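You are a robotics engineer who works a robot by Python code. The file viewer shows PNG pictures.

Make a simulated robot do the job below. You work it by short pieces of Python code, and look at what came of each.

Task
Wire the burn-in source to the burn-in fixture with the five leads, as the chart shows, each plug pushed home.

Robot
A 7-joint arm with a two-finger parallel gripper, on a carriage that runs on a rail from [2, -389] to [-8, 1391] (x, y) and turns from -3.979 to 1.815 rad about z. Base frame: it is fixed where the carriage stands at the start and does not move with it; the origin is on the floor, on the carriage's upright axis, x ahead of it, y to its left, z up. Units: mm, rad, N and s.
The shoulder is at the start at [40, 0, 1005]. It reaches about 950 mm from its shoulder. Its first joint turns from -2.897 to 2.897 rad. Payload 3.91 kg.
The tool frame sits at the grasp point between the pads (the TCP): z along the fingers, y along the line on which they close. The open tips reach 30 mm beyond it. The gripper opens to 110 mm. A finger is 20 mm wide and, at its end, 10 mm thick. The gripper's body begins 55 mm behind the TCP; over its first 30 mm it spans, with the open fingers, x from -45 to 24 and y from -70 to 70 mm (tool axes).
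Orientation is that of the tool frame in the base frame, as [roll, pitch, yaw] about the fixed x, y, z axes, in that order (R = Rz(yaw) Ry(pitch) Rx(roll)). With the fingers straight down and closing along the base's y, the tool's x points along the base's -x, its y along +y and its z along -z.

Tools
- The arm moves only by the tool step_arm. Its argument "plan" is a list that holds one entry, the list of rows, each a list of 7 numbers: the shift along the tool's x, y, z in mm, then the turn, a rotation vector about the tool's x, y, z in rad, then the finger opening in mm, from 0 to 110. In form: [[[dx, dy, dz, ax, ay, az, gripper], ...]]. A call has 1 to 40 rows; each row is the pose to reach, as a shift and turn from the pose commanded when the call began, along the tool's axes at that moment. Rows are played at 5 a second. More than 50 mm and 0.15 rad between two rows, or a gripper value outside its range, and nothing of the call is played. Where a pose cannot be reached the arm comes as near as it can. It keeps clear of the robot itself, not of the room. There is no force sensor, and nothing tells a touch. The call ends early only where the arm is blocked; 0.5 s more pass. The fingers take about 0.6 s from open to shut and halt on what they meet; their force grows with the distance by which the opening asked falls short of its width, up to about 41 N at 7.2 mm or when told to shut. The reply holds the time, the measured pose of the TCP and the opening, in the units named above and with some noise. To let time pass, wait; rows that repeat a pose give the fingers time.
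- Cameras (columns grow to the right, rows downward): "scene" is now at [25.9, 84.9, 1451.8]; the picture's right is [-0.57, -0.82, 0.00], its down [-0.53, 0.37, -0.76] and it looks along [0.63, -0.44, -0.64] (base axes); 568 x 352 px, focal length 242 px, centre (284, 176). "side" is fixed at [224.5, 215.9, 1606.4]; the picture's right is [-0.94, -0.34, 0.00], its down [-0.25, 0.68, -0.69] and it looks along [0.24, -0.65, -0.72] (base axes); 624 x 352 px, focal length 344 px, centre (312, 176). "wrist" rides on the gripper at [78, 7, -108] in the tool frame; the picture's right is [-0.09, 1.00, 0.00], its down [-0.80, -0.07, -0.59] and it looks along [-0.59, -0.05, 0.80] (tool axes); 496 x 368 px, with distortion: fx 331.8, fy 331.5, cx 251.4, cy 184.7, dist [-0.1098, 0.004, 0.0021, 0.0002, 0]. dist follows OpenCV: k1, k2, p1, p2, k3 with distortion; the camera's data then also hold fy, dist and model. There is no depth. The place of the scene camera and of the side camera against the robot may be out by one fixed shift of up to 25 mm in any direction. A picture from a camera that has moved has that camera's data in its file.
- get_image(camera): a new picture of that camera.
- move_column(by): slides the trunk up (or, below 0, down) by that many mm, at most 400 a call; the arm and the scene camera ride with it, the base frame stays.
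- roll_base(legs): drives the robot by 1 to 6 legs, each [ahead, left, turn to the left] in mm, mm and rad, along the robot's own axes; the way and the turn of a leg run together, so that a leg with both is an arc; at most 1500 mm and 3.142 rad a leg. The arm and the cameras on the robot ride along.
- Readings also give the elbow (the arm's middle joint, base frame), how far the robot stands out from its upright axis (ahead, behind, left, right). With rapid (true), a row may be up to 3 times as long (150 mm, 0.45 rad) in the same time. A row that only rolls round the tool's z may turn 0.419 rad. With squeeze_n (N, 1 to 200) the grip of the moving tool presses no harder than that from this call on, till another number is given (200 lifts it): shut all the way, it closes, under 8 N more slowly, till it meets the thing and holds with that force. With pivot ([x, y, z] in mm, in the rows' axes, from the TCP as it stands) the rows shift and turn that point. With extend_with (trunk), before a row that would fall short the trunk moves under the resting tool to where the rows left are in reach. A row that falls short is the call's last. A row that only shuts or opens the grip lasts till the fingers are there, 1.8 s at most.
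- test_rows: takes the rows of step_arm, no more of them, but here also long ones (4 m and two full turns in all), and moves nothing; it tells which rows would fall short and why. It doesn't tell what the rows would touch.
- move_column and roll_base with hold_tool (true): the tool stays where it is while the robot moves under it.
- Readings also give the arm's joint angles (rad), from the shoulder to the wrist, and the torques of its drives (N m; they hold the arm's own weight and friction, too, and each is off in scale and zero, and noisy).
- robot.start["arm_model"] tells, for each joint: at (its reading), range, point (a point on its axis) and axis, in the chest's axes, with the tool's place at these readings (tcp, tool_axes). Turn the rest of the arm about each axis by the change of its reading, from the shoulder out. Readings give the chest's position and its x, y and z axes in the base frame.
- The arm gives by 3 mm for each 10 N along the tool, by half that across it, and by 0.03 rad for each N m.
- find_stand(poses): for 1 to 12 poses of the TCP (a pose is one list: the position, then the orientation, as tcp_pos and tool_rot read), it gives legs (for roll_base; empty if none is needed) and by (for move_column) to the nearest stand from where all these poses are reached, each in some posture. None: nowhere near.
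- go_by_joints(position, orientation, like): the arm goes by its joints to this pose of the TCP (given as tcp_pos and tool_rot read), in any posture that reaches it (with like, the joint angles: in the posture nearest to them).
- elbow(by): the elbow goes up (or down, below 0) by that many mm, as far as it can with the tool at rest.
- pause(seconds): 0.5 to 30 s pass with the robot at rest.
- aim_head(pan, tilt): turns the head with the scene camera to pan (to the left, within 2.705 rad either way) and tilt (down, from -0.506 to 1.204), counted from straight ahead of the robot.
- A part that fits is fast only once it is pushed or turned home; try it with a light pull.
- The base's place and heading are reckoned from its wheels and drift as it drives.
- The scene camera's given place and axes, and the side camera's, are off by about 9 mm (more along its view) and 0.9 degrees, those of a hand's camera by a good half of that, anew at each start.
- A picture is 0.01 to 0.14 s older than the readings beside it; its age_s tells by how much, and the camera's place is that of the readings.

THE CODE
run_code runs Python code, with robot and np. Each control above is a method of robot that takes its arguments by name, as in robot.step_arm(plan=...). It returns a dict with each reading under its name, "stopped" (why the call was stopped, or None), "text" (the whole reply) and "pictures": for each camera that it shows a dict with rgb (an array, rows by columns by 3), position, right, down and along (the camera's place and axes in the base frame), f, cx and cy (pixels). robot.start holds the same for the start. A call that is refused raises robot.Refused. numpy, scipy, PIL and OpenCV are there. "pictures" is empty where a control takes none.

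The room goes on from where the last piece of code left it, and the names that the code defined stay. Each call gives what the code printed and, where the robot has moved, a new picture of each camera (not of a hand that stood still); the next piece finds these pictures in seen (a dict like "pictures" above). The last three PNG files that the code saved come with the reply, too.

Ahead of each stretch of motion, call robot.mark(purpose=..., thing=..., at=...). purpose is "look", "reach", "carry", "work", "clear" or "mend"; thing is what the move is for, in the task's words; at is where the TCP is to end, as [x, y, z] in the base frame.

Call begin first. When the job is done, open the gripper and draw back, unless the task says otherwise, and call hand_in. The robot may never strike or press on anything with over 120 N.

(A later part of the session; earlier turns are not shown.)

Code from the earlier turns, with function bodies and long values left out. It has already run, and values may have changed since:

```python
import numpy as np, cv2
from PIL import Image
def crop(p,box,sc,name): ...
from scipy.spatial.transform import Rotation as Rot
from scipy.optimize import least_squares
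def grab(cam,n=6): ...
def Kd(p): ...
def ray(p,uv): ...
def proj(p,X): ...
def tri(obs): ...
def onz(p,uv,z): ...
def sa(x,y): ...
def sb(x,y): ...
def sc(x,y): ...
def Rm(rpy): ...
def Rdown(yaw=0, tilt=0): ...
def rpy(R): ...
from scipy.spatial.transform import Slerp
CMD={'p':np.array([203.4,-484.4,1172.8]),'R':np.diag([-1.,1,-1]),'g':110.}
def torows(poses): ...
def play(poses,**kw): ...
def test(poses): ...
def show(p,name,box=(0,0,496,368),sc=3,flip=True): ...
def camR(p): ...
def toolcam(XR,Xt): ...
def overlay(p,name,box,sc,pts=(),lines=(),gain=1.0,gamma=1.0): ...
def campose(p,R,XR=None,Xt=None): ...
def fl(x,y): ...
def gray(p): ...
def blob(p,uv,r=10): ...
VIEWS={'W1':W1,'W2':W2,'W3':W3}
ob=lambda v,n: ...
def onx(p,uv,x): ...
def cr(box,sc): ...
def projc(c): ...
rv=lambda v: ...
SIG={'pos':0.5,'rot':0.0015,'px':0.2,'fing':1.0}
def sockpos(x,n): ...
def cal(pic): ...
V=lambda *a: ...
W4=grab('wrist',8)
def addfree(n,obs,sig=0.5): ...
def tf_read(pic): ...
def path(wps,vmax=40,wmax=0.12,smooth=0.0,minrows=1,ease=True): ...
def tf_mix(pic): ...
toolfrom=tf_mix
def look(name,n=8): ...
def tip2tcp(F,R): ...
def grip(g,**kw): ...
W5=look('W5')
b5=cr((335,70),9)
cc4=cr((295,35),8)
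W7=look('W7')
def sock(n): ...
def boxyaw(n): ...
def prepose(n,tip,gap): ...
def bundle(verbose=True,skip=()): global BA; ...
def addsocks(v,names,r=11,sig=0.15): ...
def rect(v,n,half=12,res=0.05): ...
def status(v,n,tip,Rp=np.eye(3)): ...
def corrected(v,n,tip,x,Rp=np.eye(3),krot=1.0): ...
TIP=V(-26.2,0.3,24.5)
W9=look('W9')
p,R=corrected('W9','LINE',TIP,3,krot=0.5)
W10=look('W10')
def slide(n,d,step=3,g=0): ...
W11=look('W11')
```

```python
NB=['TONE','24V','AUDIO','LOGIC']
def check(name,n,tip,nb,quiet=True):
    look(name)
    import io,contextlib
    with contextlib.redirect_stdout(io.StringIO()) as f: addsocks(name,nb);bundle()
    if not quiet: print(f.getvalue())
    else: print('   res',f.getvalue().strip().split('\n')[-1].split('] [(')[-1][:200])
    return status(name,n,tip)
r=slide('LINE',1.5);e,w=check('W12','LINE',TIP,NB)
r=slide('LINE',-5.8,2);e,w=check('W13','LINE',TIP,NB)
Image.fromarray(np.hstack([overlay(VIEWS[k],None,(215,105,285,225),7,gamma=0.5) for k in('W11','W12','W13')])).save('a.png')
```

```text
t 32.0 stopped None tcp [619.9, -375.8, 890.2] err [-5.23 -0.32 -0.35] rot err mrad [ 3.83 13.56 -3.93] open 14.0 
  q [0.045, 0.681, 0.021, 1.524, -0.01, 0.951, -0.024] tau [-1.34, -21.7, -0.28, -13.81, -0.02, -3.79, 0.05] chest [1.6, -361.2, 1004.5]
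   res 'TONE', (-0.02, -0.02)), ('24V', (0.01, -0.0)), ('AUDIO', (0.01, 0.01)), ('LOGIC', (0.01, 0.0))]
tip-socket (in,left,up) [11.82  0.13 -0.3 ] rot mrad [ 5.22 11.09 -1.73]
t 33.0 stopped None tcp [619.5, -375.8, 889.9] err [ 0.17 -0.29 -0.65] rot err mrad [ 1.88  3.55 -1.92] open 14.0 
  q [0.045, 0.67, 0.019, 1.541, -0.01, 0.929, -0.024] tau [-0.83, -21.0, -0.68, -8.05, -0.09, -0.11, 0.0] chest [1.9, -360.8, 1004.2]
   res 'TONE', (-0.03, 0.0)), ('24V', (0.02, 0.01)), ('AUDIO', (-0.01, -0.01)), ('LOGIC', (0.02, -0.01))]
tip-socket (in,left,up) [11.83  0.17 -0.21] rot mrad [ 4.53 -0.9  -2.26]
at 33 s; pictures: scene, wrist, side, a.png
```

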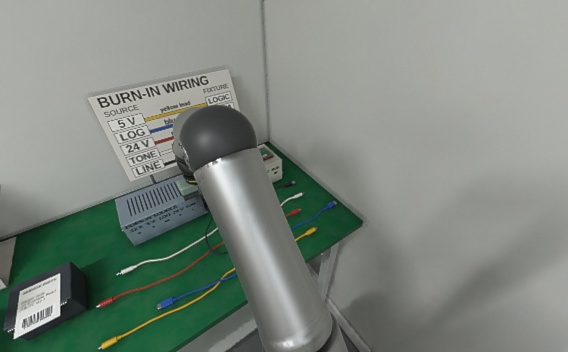

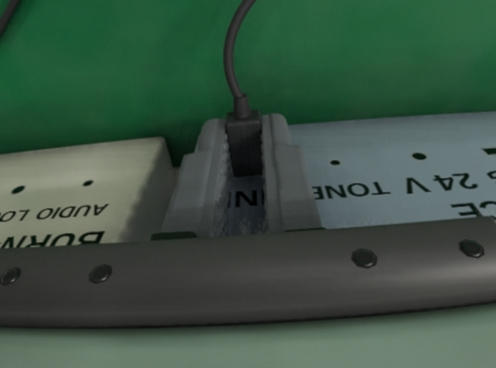

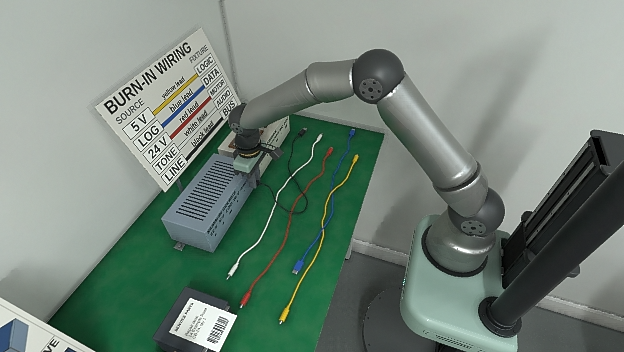

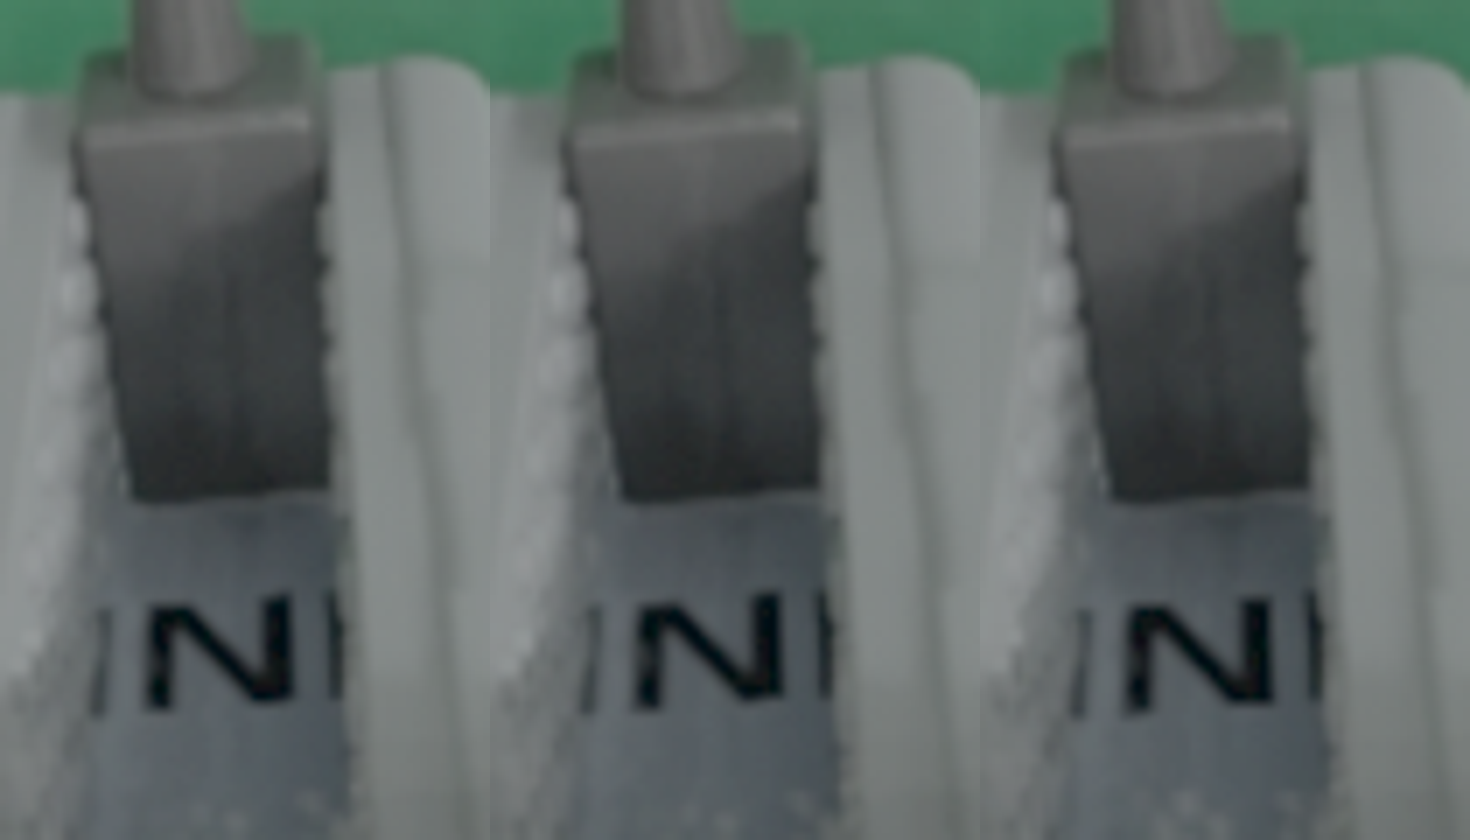

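```python
r=slide('LINE',-1.3,2);e,w=check('W14','LINE',TIP,NB)
c=BA['cams']['W5'];c4=BA['cams']['W4']
print('table from kbb,sBL',BA['free']['kbb'],BA['free']['sBL'],BA['free']['kb1'],BA['free']['wr'],toolfrom(W7)[0])
for z in(825.5,826.5):print('white',[onz(c,b5(*q),z) for q in((198,357),(425,368),(147,855),(355,875),(221,1080))])
print('red',[onz(c4,cc4(*q),826.5) for q in((757,745),(880,762),(712,970),(830,990),(757,1055))])
```

```text
t 33.4 stopped None tcp [619.5, -375.8, 889.9] err [ 1.47 -0.28 -0.65] rot err mrad [ 1.89  1.55 -1.92] open 14.0 
  q [0.045, 0.668, 0.019, 1.545, -0.01, 0.925, -0.024] tau [0.39, -20.93, -0.44, -6.16, -0.09, 0.86, -0.1] chest [2.2, -360.8, 1004.2]
   res 'TONE', (-0.02, 0.01)), ('24V', (0.01, 0.02)), ('AUDIO', (-0.01, -0.01)), ('LOGIC', (0.01, -0.02))]
tip-socket (in,left,up) [11.8   0.16 -0.14] rot mrad [ 4.6  -2.83 -2.85]
table from kbb,sBL [ 603.86 -145.89  821.39] [ 633.05 -146.83  822.53] [ 603.96 -145.82  832.47] [ 557.08 -130.6   824.04] [ 599.65 -113.46  849.91]
white [array([ 563.19, -131.94,  825.5 ]), array([ 551.9 , -130.34,  825.5 ]), array([ 564.71, -104.51,  825.5 ]), array([ 553.38, -102.08,  825.5 ]), array([559.93, -89.73, 825.5 ])]
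white [array([ 563.48, -132.32,  826.5 ]), array([ 552.27, -130.73,  826.5 ]), array([ 564.99, -105.08,  826.5 ]), array([ 553.74, -102.68,  826.5 ]), array([560.24, -90.41, 826.5 ])]
red [array([499.39, -75.52, 826.5 ]), array([486.07, -72.64, 826.5 ]), array([500.26, -48.73, 826.5 ]), array([486.7 , -45.08, 826.5 ]), array([493.55, -37.21, 826.5 ])]
at 33 s; pictures: scene, wrist, side
```

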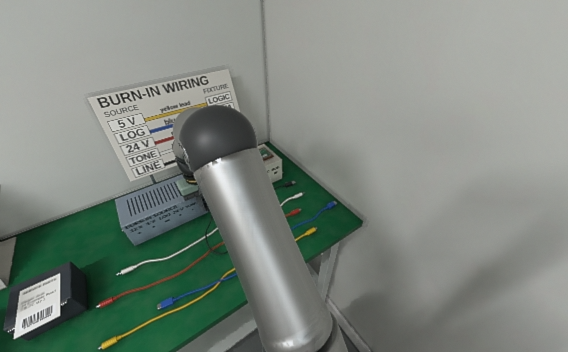

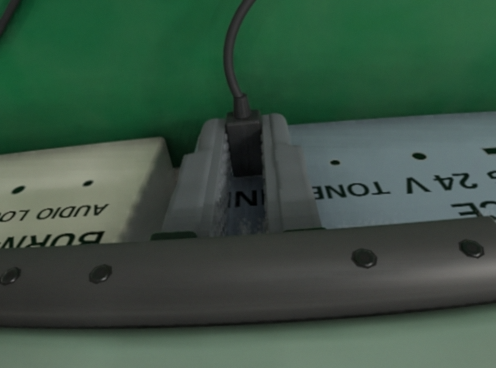

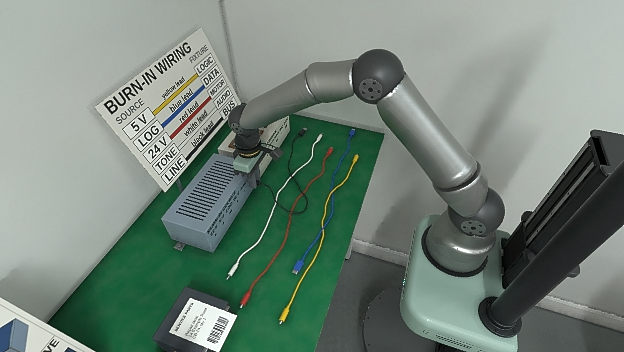

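```python
ZT=821.0
def leave_to(F,R,g,purpose_thing,gopen=26,via=()):
    robot.mark(purpose="clear",thing="plug pushed home",at=list(CMD['p']+V(-6,0,25)))
    grip(gopen)
    robot.mark(purpose="reach",thing=purpose_thing,at=list(tip2tcp(F,R)))
    p0=CMD['p'];R0=CMD['R'];pe=tip2tcp(F,R)
    wp=[(p0+V(-4,0,22),R0,gopen,14),(p0+V(-25,0,45)+0.1*(pe-p0)*V(1,1,0),Slerp([0,1],Rot.from_matrix(np.array([R0,R])))(0.1).as_matrix(),gopen,30)]+list(via)
    wp+=[(np.r_[pe[:2],max(pe[2]+25,905)],R,g),(pe,R,g,20)]
    return play(path(wp,smooth=1.0))
r=leave_to([558.3,-118.5,ZT+18],Rdown(np.radians(87)),26,"white lead's left plug")
W=look('W15');overlay(W,'a.png',(165,35,325,205),7,gamma=0.8)
```

```text
t 34.0 stopped None tcp [616.6, -377.0, 888.6] err [-1.43 -1.48 -1.95] rot err mrad [ 3.9  -1.44 -2.91] open 25.8 
  q [0.047, 0.665, 0.019, 1.552, -0.01, 0.922, -0.024] tau [-0.23, -20.72, -0.62, -7.69, -0.12, 0.07, 0.02] chest [2.0, -360.8, 1004.2]
t 38.5 stopped None tcp [559.4, -119.7, 867.3] err [ 1.1 -1.2 -1.7] rot err mrad [-1.86  2.69  1.15] open 25.8 
  q [-0.176, 0.719, 0.375, 1.578, -0.311, 0.908, -0.857] tau [0.03, -20.95, 1.93, -7.25, -0.12, 0.08, -0.01] chest [2.0, -360.8, 1004.2]
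at 38 s; pictures: scene, wrist, side, a.png
```

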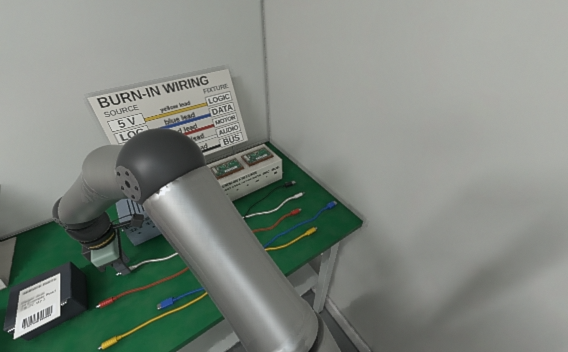

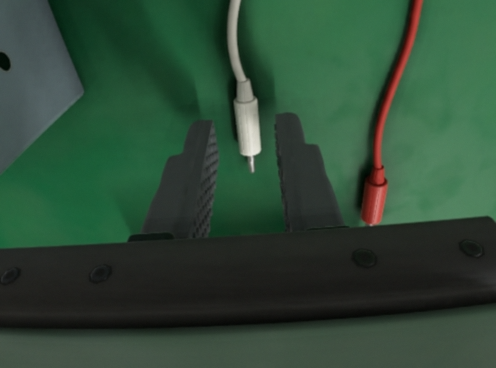

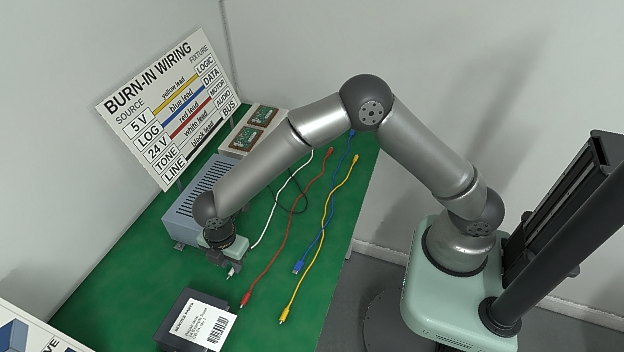

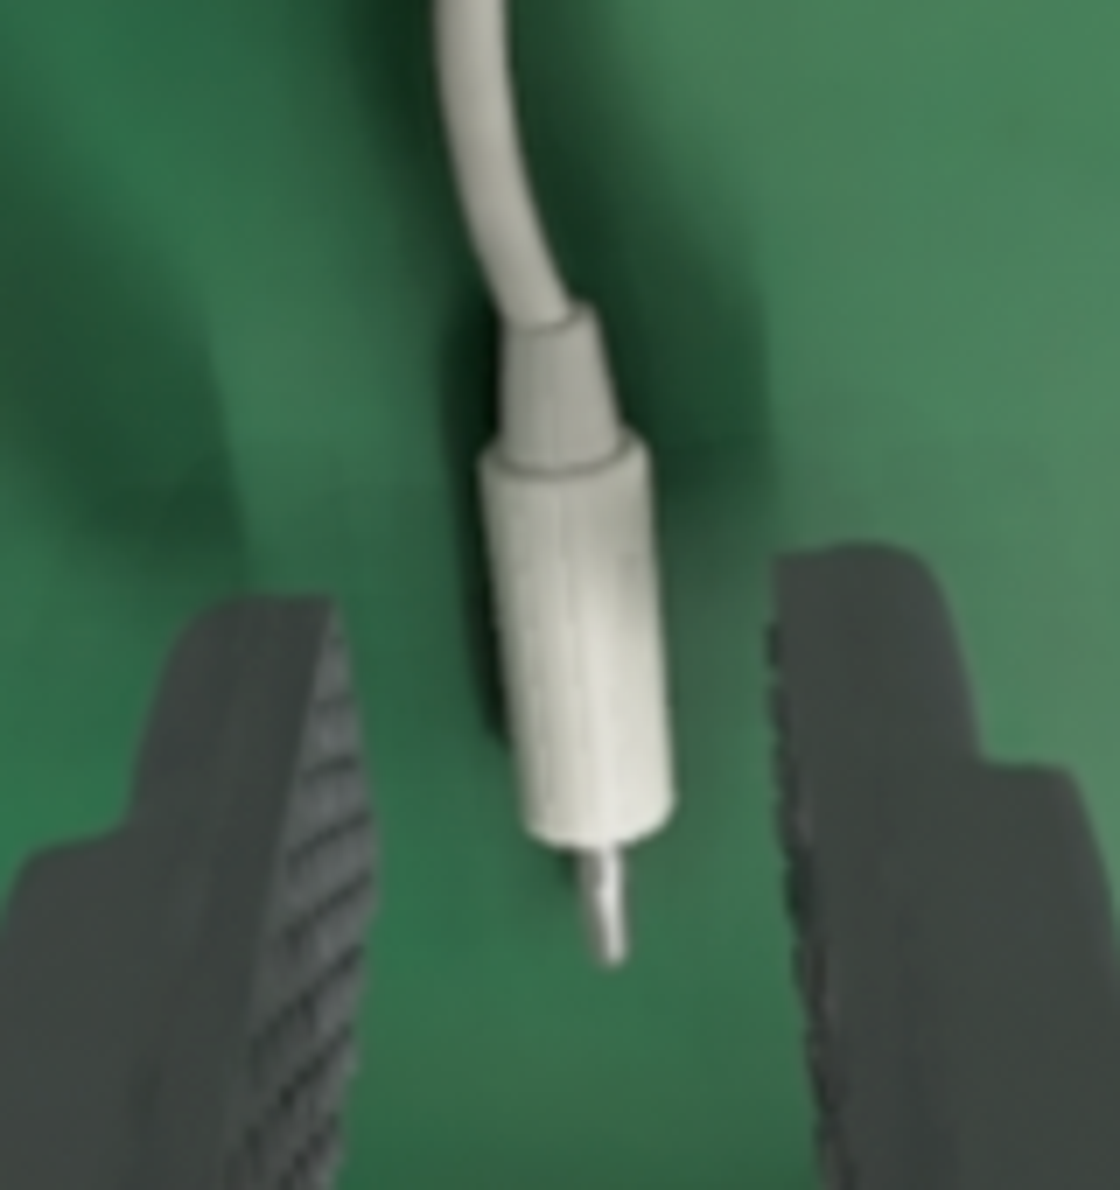

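```python
from scipy.ndimage import map_coordinates
from scipy.spatial import ConvexHull
MOD={'white':dict(w=11,h=11,L=28,pw=3.5,ph=3.5,pl=14,rnd=True),'red':dict(w=13,h=13,L=28,pw=5.5,ph=5.5,pl=9.5,rnd=True),
     'black':dict(w=15,h=11,L=26,pw=11.7,ph=8,pl=12,rnd=False),'blue':dict(w=16,h=8,L=26,pw=12,ph=4.5,pl=12,rnd=False)}
MOD['yellow']=MOD['red']
def ring(w,h,x,rnd):
    if rnd: a=np.linspace(0,2*np.pi,49);return np.stack([np.full(49,x),w/2*np.cos(a),h/2*np.sin(a)],1)
    return np.array([[x,s*w/2,t*h/2] for s,t in((1,1),(-1,1),(-1,-1),(1,-1),(1,1))],float)
def plugR(yaw,pitch=0): return rv([0,0,yaw])@rv([0,-pitch,0])
def hull2(q): return q[ConvexHull(q).vertices]
def outline(c,m,S,Rp):
    # S: centre of the shoulder; Rp: x along the plug toward its tip
    b=proj(c,S+np.vstack([ring(m['w'],m['h'],0,m['rnd']),ring(m['w'],m['h'],-m['L'],m['rnd'])])@Rp.T)
    p=proj(c,S+np.vstack([ring(m['pw'],m['ph'],0,m['rnd']),ring(m['pw'],m['ph'],m['pl'],m['rnd'])])@Rp.T)
    return hull2(b),hull2(p)
def drawplug(c,m,S,Rp):
    b,p=outline(c,m,S,Rp);return [np.vstack([b,b[:1]]),np.vstack([p,p[:1]]),proj(c,S+ring(m['w'],m['h'],-m['L'],m['rnd'])@Rp.T)]
def sdist(poly,q):
    a=poly;b=np.roll(poly,-1,0);d=b-a;n=np.stack([d[:,1],-d[:,0]],1);n/=np.linalg.norm(n,axis=1)[:,None]+1e-12
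    return np.max(np.einsum('qkj,kj->qk',q[:,None]-a[None],n),1)
def chan(rgb,col):
    a=rgb.astype(float);r,g,b=a[...,0],a[...,1],a[...,2]
    return {'white':(r+b)/2,'red':r-g,'yellow':r-b*0.5-g*0.3,'blue':b-g,'black':(r+b)/2-g}[col]
def fitplug(c,rgb,col,S,yaw,size=False,rng=(6,3,2,2)):
    m=dict(MOD[col]);F=chan(rgb,col);S=np.array(S,float)
    x=np.r_[S[:2],yaw,m['w'],m['L']]
    def geo(x):
        mm=dict(m,w=x[3],L=x[4]);
        if m['rnd']: mm['h']=x[3]
        return mm,V(x[0],x[1],S[2]),plugR(x[2])
    for R_ in rng:
        mm,S_,Rp=geo(x);b,p=outline(c,mm,S_,Rp);boot=hull2(proj(c,S_+np.vstack([ring(9,9,-mm['L'],True),ring(8,8,-mm['L']-12,True)])@Rp.T))
        cl=np.vstack([b,b[:1]]);s=np.r_[0,np.cumsum(np.linalg.norm(np.diff(cl,axis=0),axis=1))];t=np.arange(0,s[-1],1.0)
        at=lambda t:np.stack([np.interp(t%s[-1],s,cl[:,k]) for k in(0,1)],1)
        q=at(t);d=at(t+1)-at(t-1);n=np.stack([d[:,1],-d[:,0]],1);n/=np.linalg.norm(n,axis=1)[:,None]
        ok=(sdist(boot,q)>1)&((sdist(p,q)>1.5)|(col!='white'));q=q[ok];n=n[ok]
        u=np.arange(-R_-1,R_+1.01,0.1);pts=q[:,None]+u[None,:,None]*n[:,None]
        prof=map_coordinates(F,[pts[...,1],pts[...,0]],order=3,mode='nearest');gr=prof[:,:-20]-prof[:,20:]
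        k=gr.argmax(1);st=gr.max(1);E=q+u[10:-10][k][:,None]*n;good=st>0.35*np.percentile(st,75);E=E[good]
        def res(y):
            xx=x.copy();xx[:len(y)]=y;return sdist(outline(c,*geo(xx))[0],E)
        y=least_squares(res,x[:5 if size and R_<=3 else 3],loss='soft_l1',f_scale=0.4,diff_step=None,x_scale='jac');x[:len(y.x)]=y.x
    mm,S_,Rp=geo(x);print(col,'shoulder',S_,'yaw',round(np.degrees(x[2]),2),'w',round(x[3],2),'L',round(x[4],2),'n',len(E),'med res',round(np.median(np.abs(y.fun)),2))
    return S_,x[2],drawplug(c,mm,S_,Rp)
def calc(pic):
    """camera by the mean of the readings and the commanded pose"""
    p,R=toolfrom(pic);p=(p+pic['cmd'][0])/2 if 'cmd' in pic else p
    return campose(p,R,BA['XR'],BA['Xt'])
S,yw,L=fitplug(calc(W),W['rgb'],'white',[559,-103.5,ZT+5.5],np.radians(87),True)
S5,yw5,L5=fitplug(BA['cams']['W5'],W5['rgb'],'white',[559,-103.5,ZT+5.5],np.radians(87),True)
S2,yw2,L2=fitplug(calc(W),W['rgb'],'red',[493.5,-47,ZT+6.5],np.radians(88),True)
S4_,yw4,L4=fitplug(BA['cams']['W4'],W4['rgb'],'red',[493.5,-47,ZT+6.5],np.radians(88),True)
a=overlay(W,None,(220,70,280,185),9,lines=L);b=overlay(W,None,(345,125,405,240),9,lines=L2);c_=overlay(W4,None,(365,85,425,200),9,lines=L4)
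Image.fromarray(np.hstack([a,b,c_])).save('a.png')
```

```text
white shoulder [ 558.53 -104.49  826.5 ] yaw 86.88 w 10.91 L 27.28 n 123 med res 0.1
white shoulder [ 559.7  -104.46  826.5 ] yaw 86.32 w 10.8 L 27.09 n 119 med res 0.1
red shoulder [493.66 -48.97 827.5 ] yaw 87.48 w 11.94 L 26.34 n 73 med res 0.09
red shoulder [494.52 -48.13 827.5 ] yaw 87.23 w 12.06 L 25.76 n 58 med res 0.07
at 38 s; pictures: a.png
```

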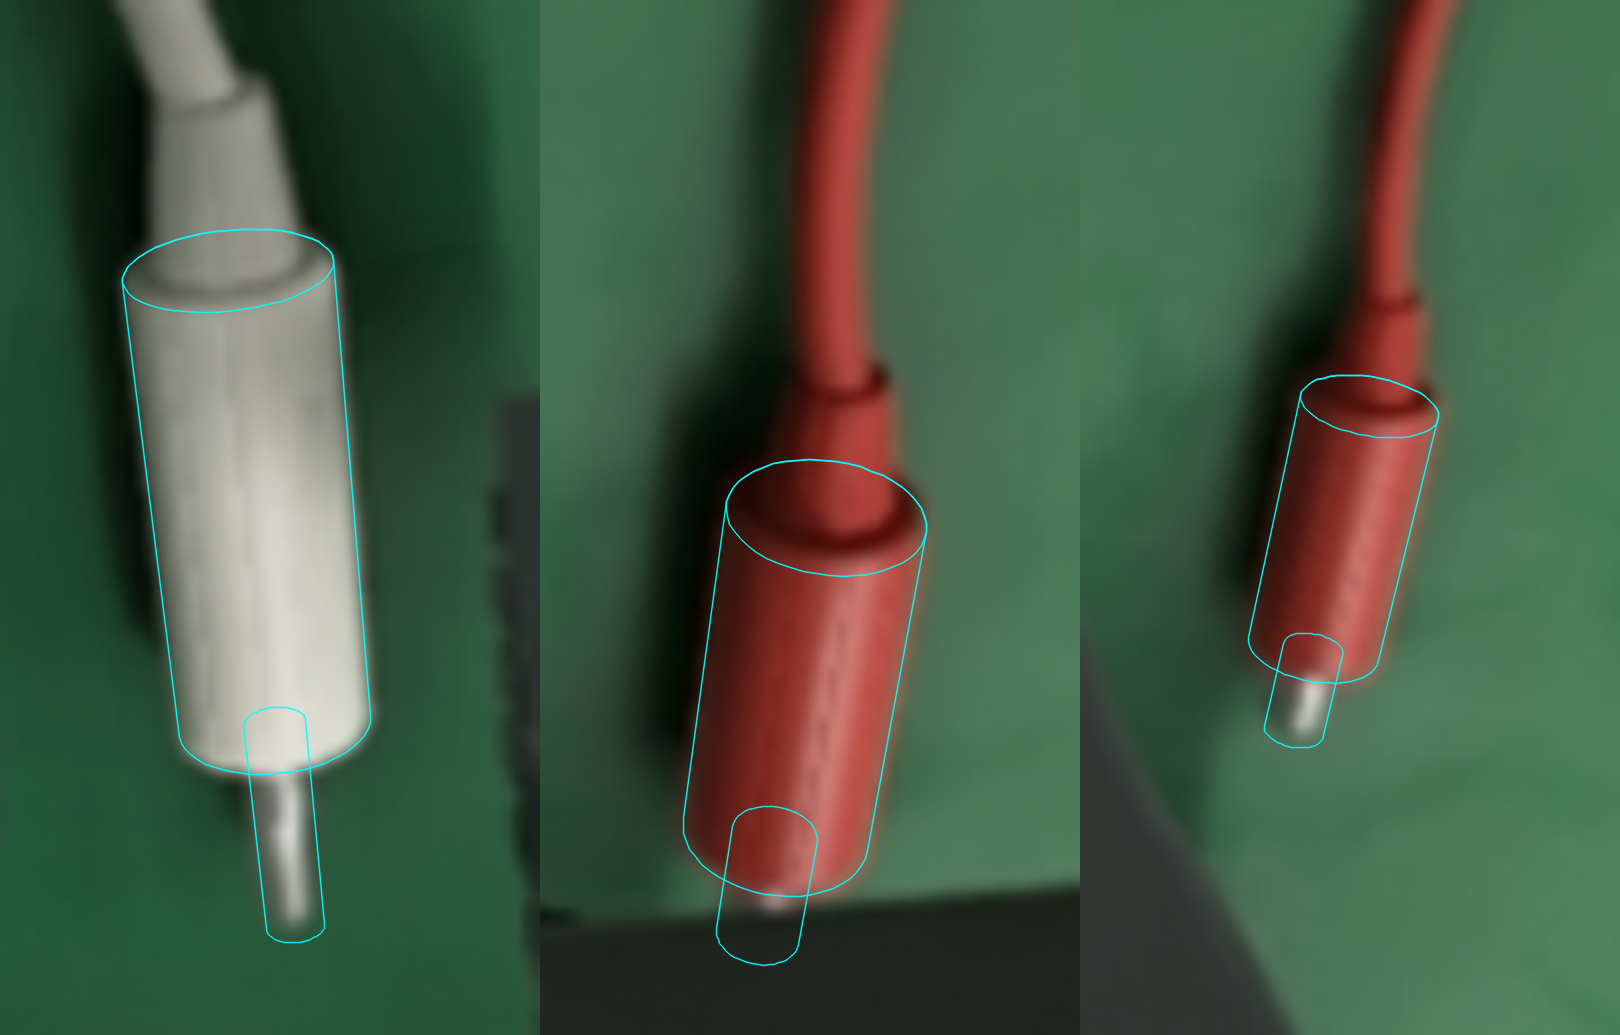

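```python
MOD['red'].update(w=12,h=12,L=26.5);MOD['white'].update(L=27.5)
def take(S,yaw,back=14.5,press=1.3,g=None):
    R=Rdown(yaw);F=V(S[0]-back*np.cos(yaw),S[1]-back*np.sin(yaw),ZT-press);g=CMD['g'] if g is None else g
    play(path([(tip2tcp(F+V(0,0,8),R),R,g,10),(tip2tcp(F,R),R,g,5)],ease=False))
    return grip(0)
def inhand(pic,col,xs,y=0.2,yaw=0,pitch=0,dz=0):
    m=MOD[col];TC=toolcam(BA['XR'],BA['Xt']);Rp=np.diag([-1.,1,-1])@plugR(yaw,pitch);S=V(xs,y,30-m['h']/2+dz)
    return drawplug(TC,m,S,Rp),S+Rp@V(m['pl'],0,0)
r=take(S,yw)
W=look('W16');L,TIP=inhand(W,'white',-14.5)
a=overlay(W,None,(215,95,285,205),10,lines=L);b=overlay(W,None,(215,95,285,205),10,gamma=0.7)
Image.fromarray(np.hstack([a,b])).save('a.png')
```

```text
t 39.4 stopped None tcp [558.3, -119.7, 851.4] err [ 0.55 -0.73  1.7 ] rot err mrad [-1.86  2.69  3.17] open 25.8 
  q [-0.182, 0.745, 0.365, 1.59, -0.323, 0.869, -0.848] tau [-0.66, -19.7, 1.51, -6.07, -0.16, -0.17, 0.05] chest [1.8, -360.9, 1004.3]
t 40.0 stopped None tcp [558.2, -119.9, 851.3] err [ 0.45 -0.93  1.6 ] rot err mrad [-0.96  0.65 -5.83] open 9.4 
  q [-0.183, 0.744, 0.361, 1.592, -0.321, 0.867, -0.84] tau [-0.56, -18.96, 1.49, -6.32, -0.07, 0.04, 0.0] chest [1.9, -360.9, 1004.2]
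at 40 s; pictures: scene, wrist, side, a.png
```

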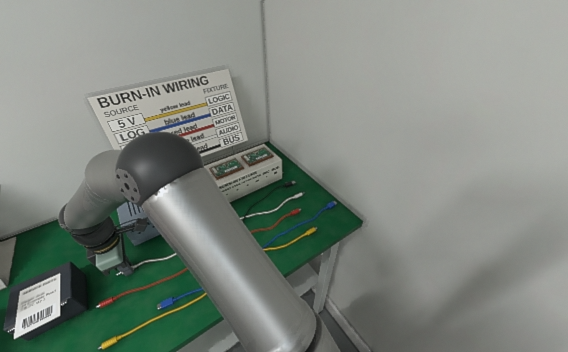

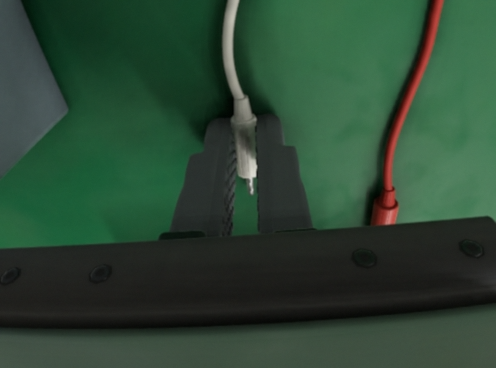

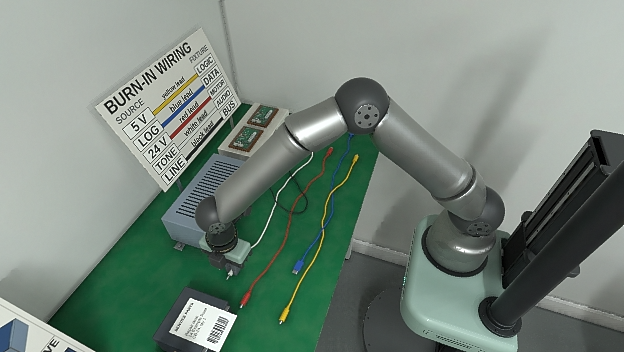

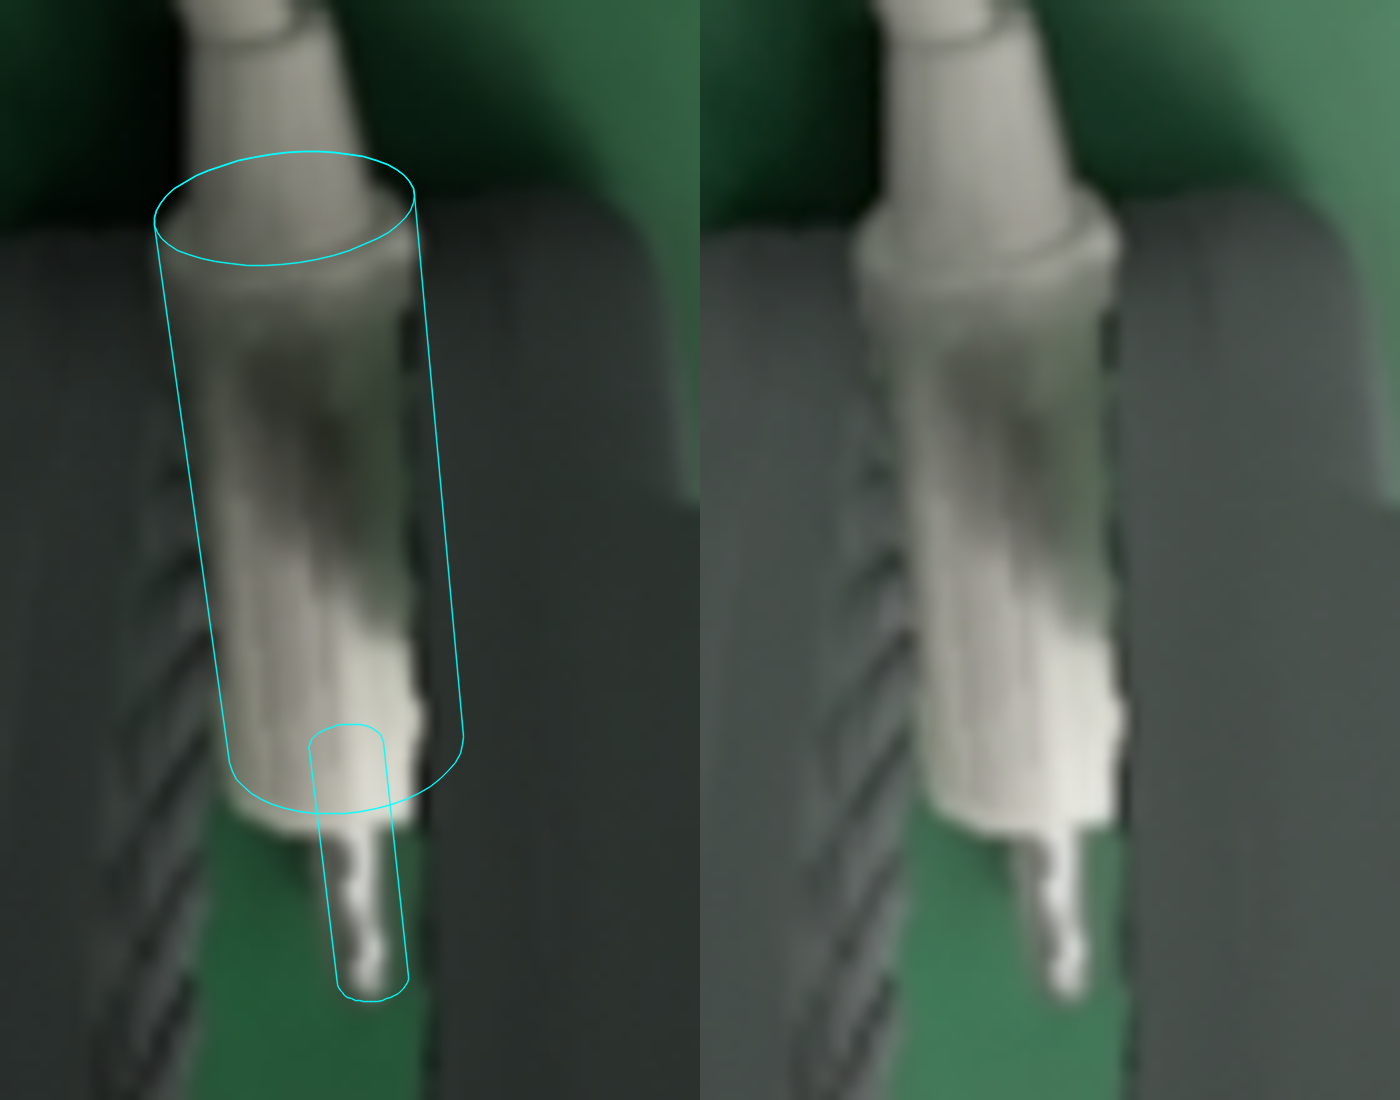

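```python
TC=toolcam(BA['XR'],BA['Xt'])
def strip(pic,z,xr=(-36,18),yr=(-9,9),res=0.05):
    X,Y=np.meshgrid(np.arange(xr[0],xr[1],res),np.arange(yr[1],yr[0],-res),indexing='ij')
    uv=proj(toolcam(BA['XR'],BA['Xt']),np.stack([X,Y,np.full_like(X,z)],-1).reshape(-1,3)).reshape(*X.shape,2).astype(np.float32)
    return cv2.remap(pic['rgb'],uv[...,0],uv[...,1],cv2.INTER_CUBIC),X[:,0],Y[0]
def stripimg(pic,z,gamma=0.6,**k):
    im,X,Y=strip(pic,z,**k);im=(255*(im/255)**gamma).astype(np.uint8)
    for x in range(-35,18,5):
        i=int(np.argmin(abs(X-x)));cv2.line(im,(0,i),(25,i),(0,255,255),1);cv2.putText(im,str(x),(27,i+4),0,0.4,(0,255,255),1)
    j=int(np.argmin(abs(Y)));im[::6,j]=(255,0,255);return im
def pinprofile(pic,z,x0,x1):
    im,X,Y=strip(pic,z);a=im[(X>x0)&(X<x1)].astype(float).mean(0)
    for j in range(0,len(Y),8):
        if abs(Y[j])<4.1: print(round(Y[j],1),a[j].round(0),round(a[j,1]-(a[j,0]+a[j,2])/2,1))
pinprofile(W,24.5,-27,-22)
Image.fromarray(np.hstack([stripimg(W,24.5),stripimg(W7,20.5)])).save('a.png')
```

```text
3.8 [39. 47. 42.] 6.3
3.4 [34. 45. 38.] 9.3
3.0 [34. 52. 40.] 14.7
2.6 [41. 66. 50.] 21.2
2.2 [47. 78. 57.] 25.9
1.8 [52. 82. 61.] 25.2
1.4 [67. 89. 72.] 19.2
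1.0 [107. 119. 108.] 11.7
0.6 [160. 165. 158.] 6.5
0.2 [182. 185. 179.] 3.8
-0.2 [160. 162. 157.] 3.6
-0.6 [116. 120. 113.] 4.9
-1.0 [84. 90. 81.] 7.4
-1.4 [74. 85. 73.] 11.5
-1.8 [66. 86. 70.] 17.8
-2.2 [51. 80. 59.] 25.0
-2.6 [41. 78. 53.] 30.7
-3.0 [37. 79. 52.] 34.1
-3.4 [36. 80. 52.] 35.7
-3.8 [35. 80. 52.] 36.1
at 40 s; pictures: a.png
```

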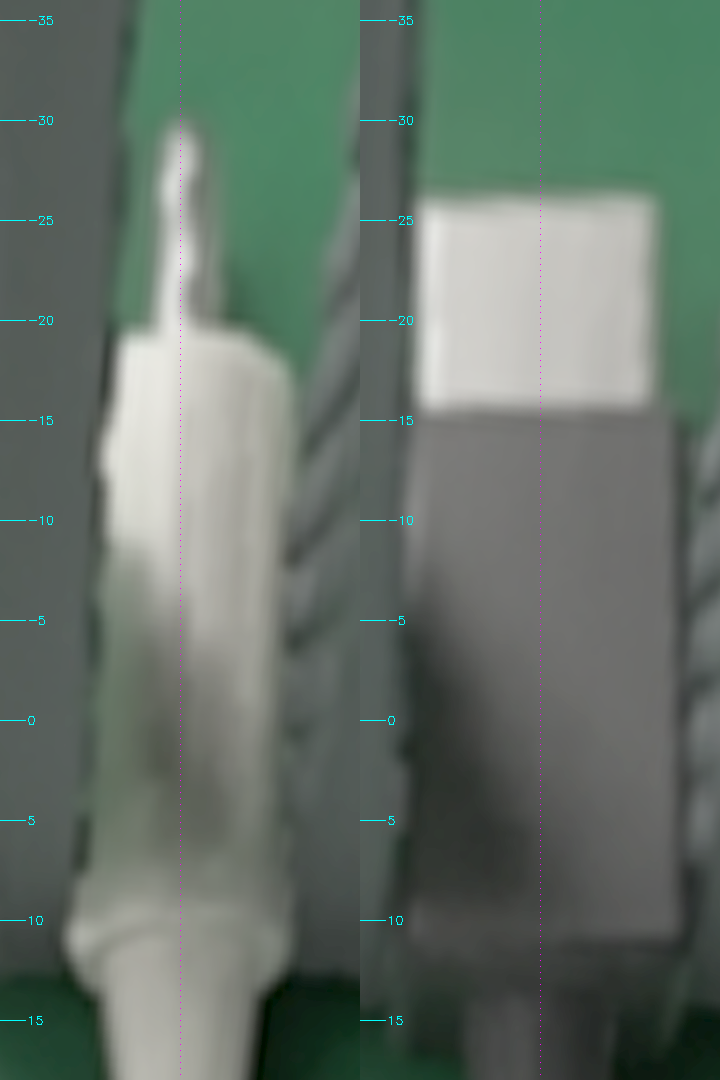

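```python
for v in('W8','W9','W10'): 
    p,R=BA['tools'][v];pc,Rc=VIEWS[v]['cmd'];t=V(-26,0,24.5);print(v,p+R@t-pc-Rc@t,Rot.from_matrix(R@Rc.T).as_rotvec()*1e3)
def carry(n,tip,thing,gap=4,lift=45,xout=565,ff=V(0,0,0.8)):
    p,R=prepose(n,tip,gap);p=p+ff;p0=CMD['p'];R0=CMD['R'];sl=Slerp([0,1],Rot.from_matrix(np.array([R0,R])))
    robot.mark(purpose="carry",thing=thing,at=list(p))
    q=p-V(22,0,0);top=p[2]+18
    wp=[(p0+V(0,0,25)+0.03*(q-p0)*V(1,1,0),R0,0,18),(np.r_[(p0+0.3*(q-p0))[:2],top],sl(0.55).as_matrix(),0),(np.r_[(p0+0.8*(q-p0))[:2],top],R,0),(q,R,0,20),(p,R,0,8)]
    return play(path(wp,smooth=1.0))
TIP=V(-29.5,-0.2,24.5)
r=carry('TONE',TIP,"white lead's plug to TONE")
NB=['24V','LOG','AUDIO'];e,w=check('W17','TONE',TIP,['24V','AUDIO'],False)
W=VIEWS['W17'];show(W,'a.png');Image.fromarray(np.hstack([stripimg(VIEWS['W16'],24.5),stripimg(W,24.5)])).save('b.png')
```

```text
W8 [-0.33 -0.29 -0.64] [-3.06 -0.86  1.71]
W9 [-0.46 -0.07 -1.16] [-0.65  5.86 -0.11]
W10 [-0.92  0.07 -1.3 ] [2.39 1.89 0.42]
t 44.8 stopped None tcp [601.4, -335.9, 888.7] err [ 1.05 -0.72 -1.53] rot err mrad [-0.63  6.   -2.57] open 9.4 
  q [-0.037, 0.634, 0.007, 1.609, -0.009, 0.904, 0.047] tau [0.11, -20.06, -0.44, -7.53, -0.06, 0.08, -0.03] chest [2.0, -360.8, 1004.2]
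   24V [331.74 192.48] [-0.68 -0.49] 71.5
   AUDIO [ 32.97 213.76] [-0.14 -0.47] 30.8
cost 53.6 dof 142 Xt [  72.13    8.71 -103.98] +- [0.5  0.19 0.42] rot [-2.78 -8.05  0.86] gap 0.83
src [ 633.41 -275.16  864.92] 7.1 fix [ 635.61 -555.07  864.93] 8.9 pitch 40.004 0.042
W17 [0.05 0.25 0.32] [-0.   -0.05 -0.03] [('24V', (0.01, 0.0)), ('AUDIO', (-0.01, 0.0))]

tip-socket (in,left,up) [-2.55  0.17 -0.18] rot mrad [-1.93  3.85 -1.15]
at 45 s; pictures: scene, wrist, side, a.png, b.png
```

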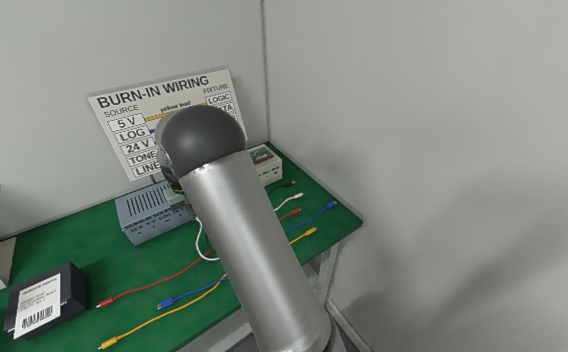

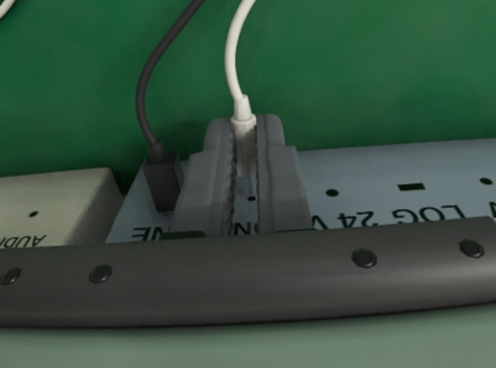

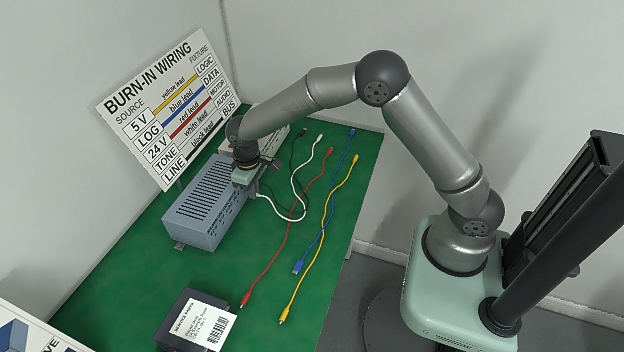

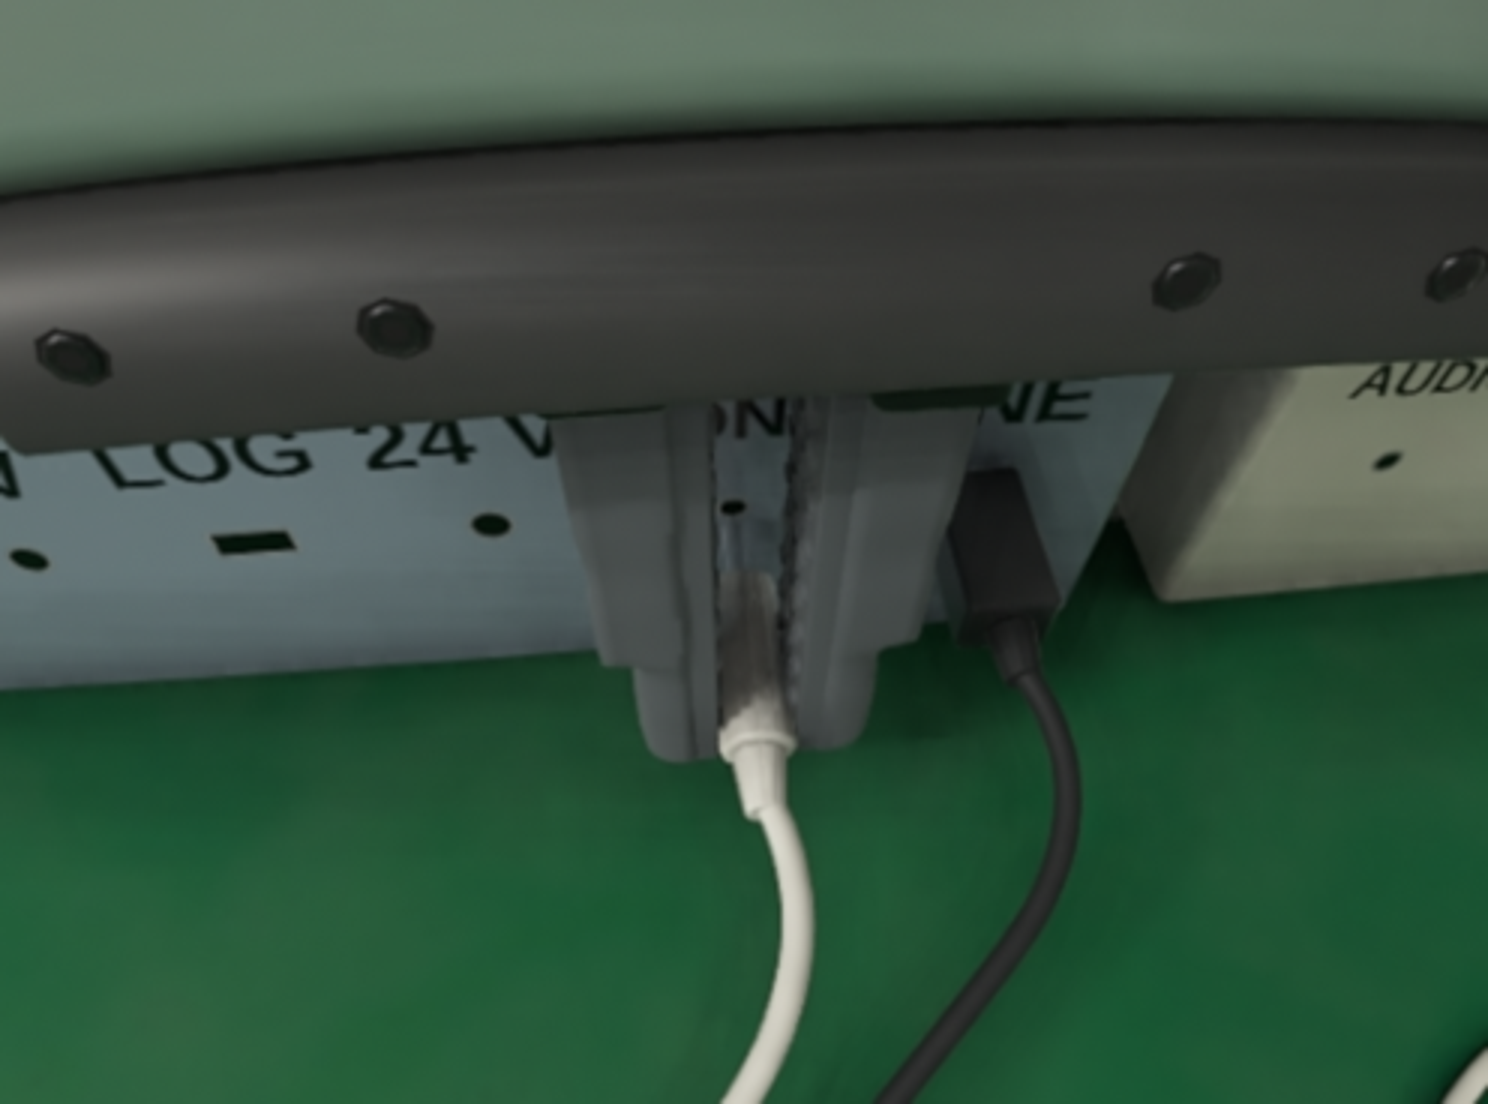

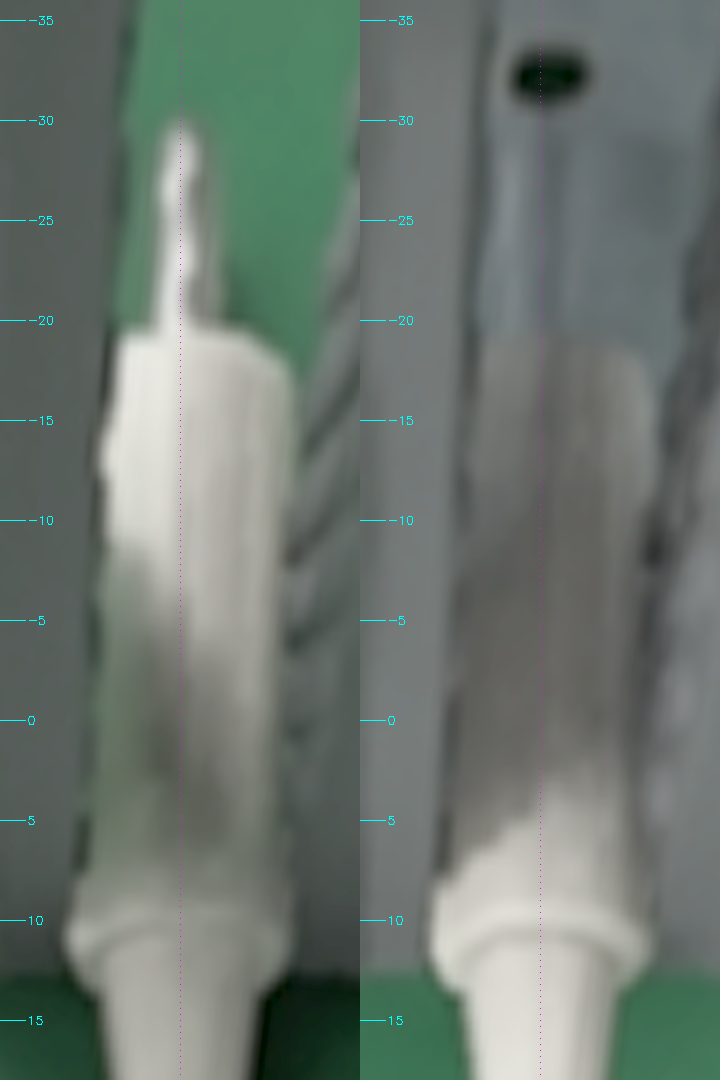

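```python
addsocks('W17',['LOG'],r=20);addsocks('W17',['5V'],r=9);bundle()
p,R=corrected('W17','TONE',TIP,4,krot=0.0)
robot.mark(purpose="work",thing="white lead's plug into TONE",at=list(p+V(10,0,0)))
r=play(path([(p,R,0,2)],ease=False))
def check(name,n,tip,nb,quiet=True):
    look(name)
    import io,contextlib
    with contextlib.redirect_stdout(io.StringIO()) as f:
        for k in nb: addsocks(name,[k],r=19 if k in('LOG','DATA','BUS','LINE') else 10)
        bundle()
    if not quiet: print(f.getvalue())
    else: print('   res',f.getvalue().strip().split('\n')[-1].split('] [(')[-1][:200])
    return status(name,n,tip)
NB=['24V','LOG','AUDIO'];e,w=check('W18','TONE',TIP,NB)
Image.fromarray(np.hstack([stripimg(VIEWS[k],24.5) for k in('W17','W18')])).save('b.png')
```

```text
LOG [410.95 186.59] [-0.83 -0.46] 155.9
   5V [485.68 180.9 ] [-0.78 -0.51] 61.5
cost 54.1 dof 146 Xt [  72.11    8.71 -103.98] +- [0.5  0.19 0.42] rot [-2.8  -7.98  0.87] gap 0.82
src [ 633.41 -275.16  864.9 ] 7.3 fix [ 635.62 -555.08  864.91] 8.9 pitch 40.004 0.042
W17 [0.04 0.26 0.34] [ 0.09 -0.05 -0.09] [('24V', (-0.04, -0.02)), ('AUDIO', (-0.0, 0.01)), ('LOG', (0.07, -0.01)), ('5V', (-0.03, 0.03))]
tip-socket (in,left,up) [-2.58  0.19 -0.13] rot mrad [-1.84  3.85 -1.35]
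t 45.9 stopped None tcp [607.5, -335.5, 889.3] err [ 0.57 -0.18 -1.06] rot err mrad [-0.62  5.   -2.57] open 9.4 
  q [-0.037, 0.648, 0.007, 1.585, -0.009, 0.915, 0.047] tau [-0.68, -19.42, -0.73, -7.72, -0.09, -0.4, 0.04] chest [1.7, -360.8, 1004.2]
   res '24V', (-0.03, -0.01)), ('LOG', (0.03, 0.01)), ('AUDIO', (0.01, -0.0))]
tip-socket (in,left,up) [ 3.15 -0.19  0.04] rot mrad [-1.49  3.7  -1.26]
at 46 s; pictures: scene, wrist, side, b.png
```

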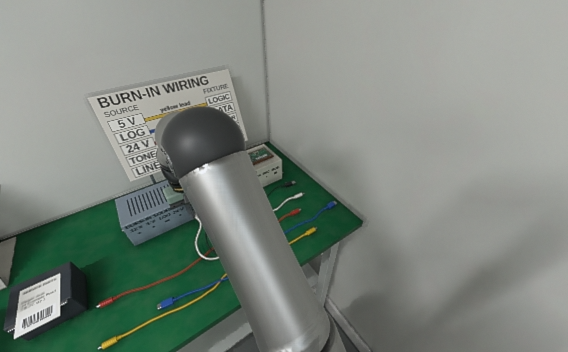

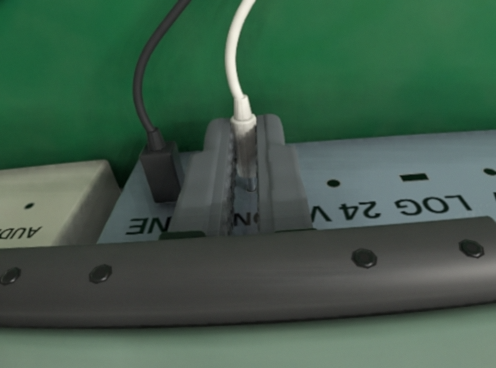

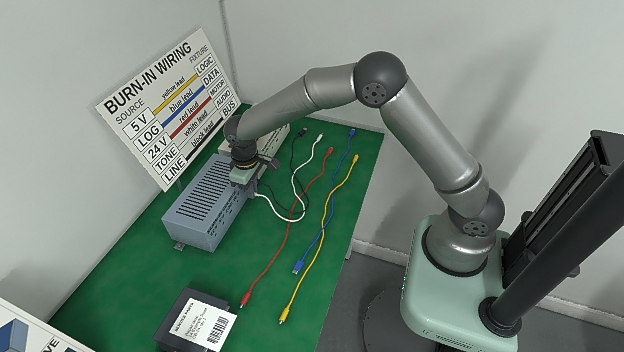

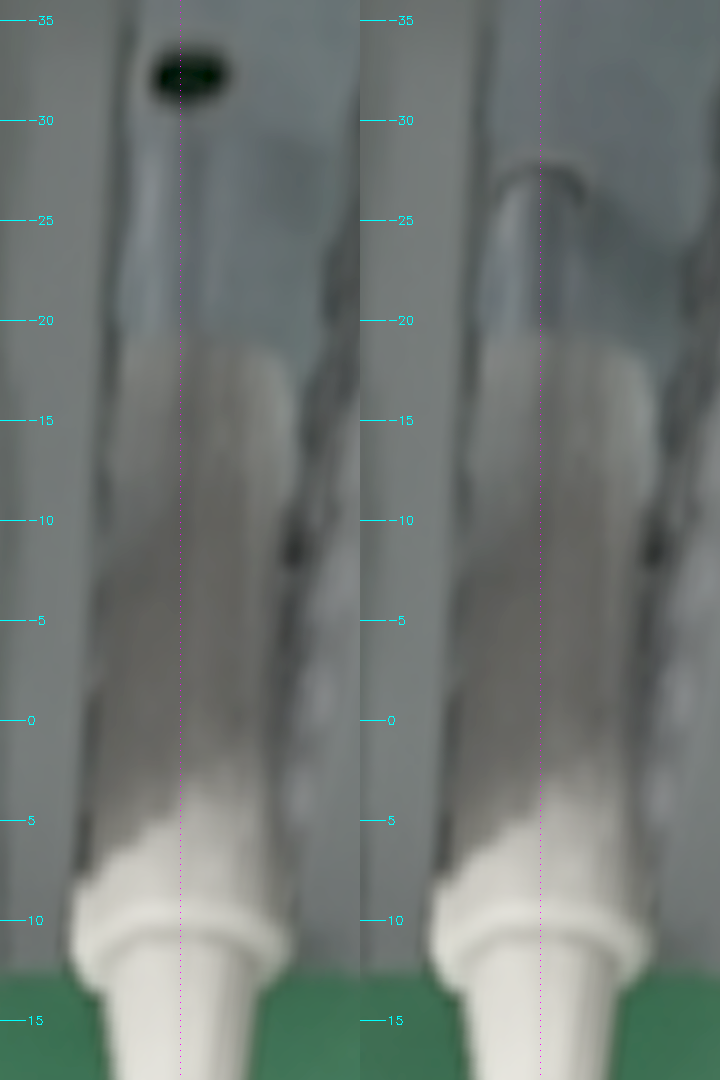

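```python
r=slide('TONE',14.3);e,w=check('W19','TONE',TIP,['24V','LOG'])
Image.fromarray(np.hstack([stripimg(VIEWS[k],24.5) for k in('W18','W19')])).save('b.png')
```

```text
t 47.2 stopped None tcp [618.7, -335.2, 890.6] err [-2.53  0.02  0.24] rot err mrad [ 2.52 11.02 -0.59] open 9.4 
  q [-0.031, 0.675, 0.01, 1.532, -0.005, 0.944, 0.042] tau [0.48, -20.12, -1.06, -10.27, -0.21, -2.02, 0.01] chest [0.7, -360.0, 1004.8]
   res '24V', (-0.03, -0.03)), ('LOG', (0.02, 0.02))]
tip-socket (in,left,up) [13.7  -0.21  0.24] rot mrad [ 1.98 10.27 -0.17]
at 47 s; pictures: scene, wrist, side, b.png
```

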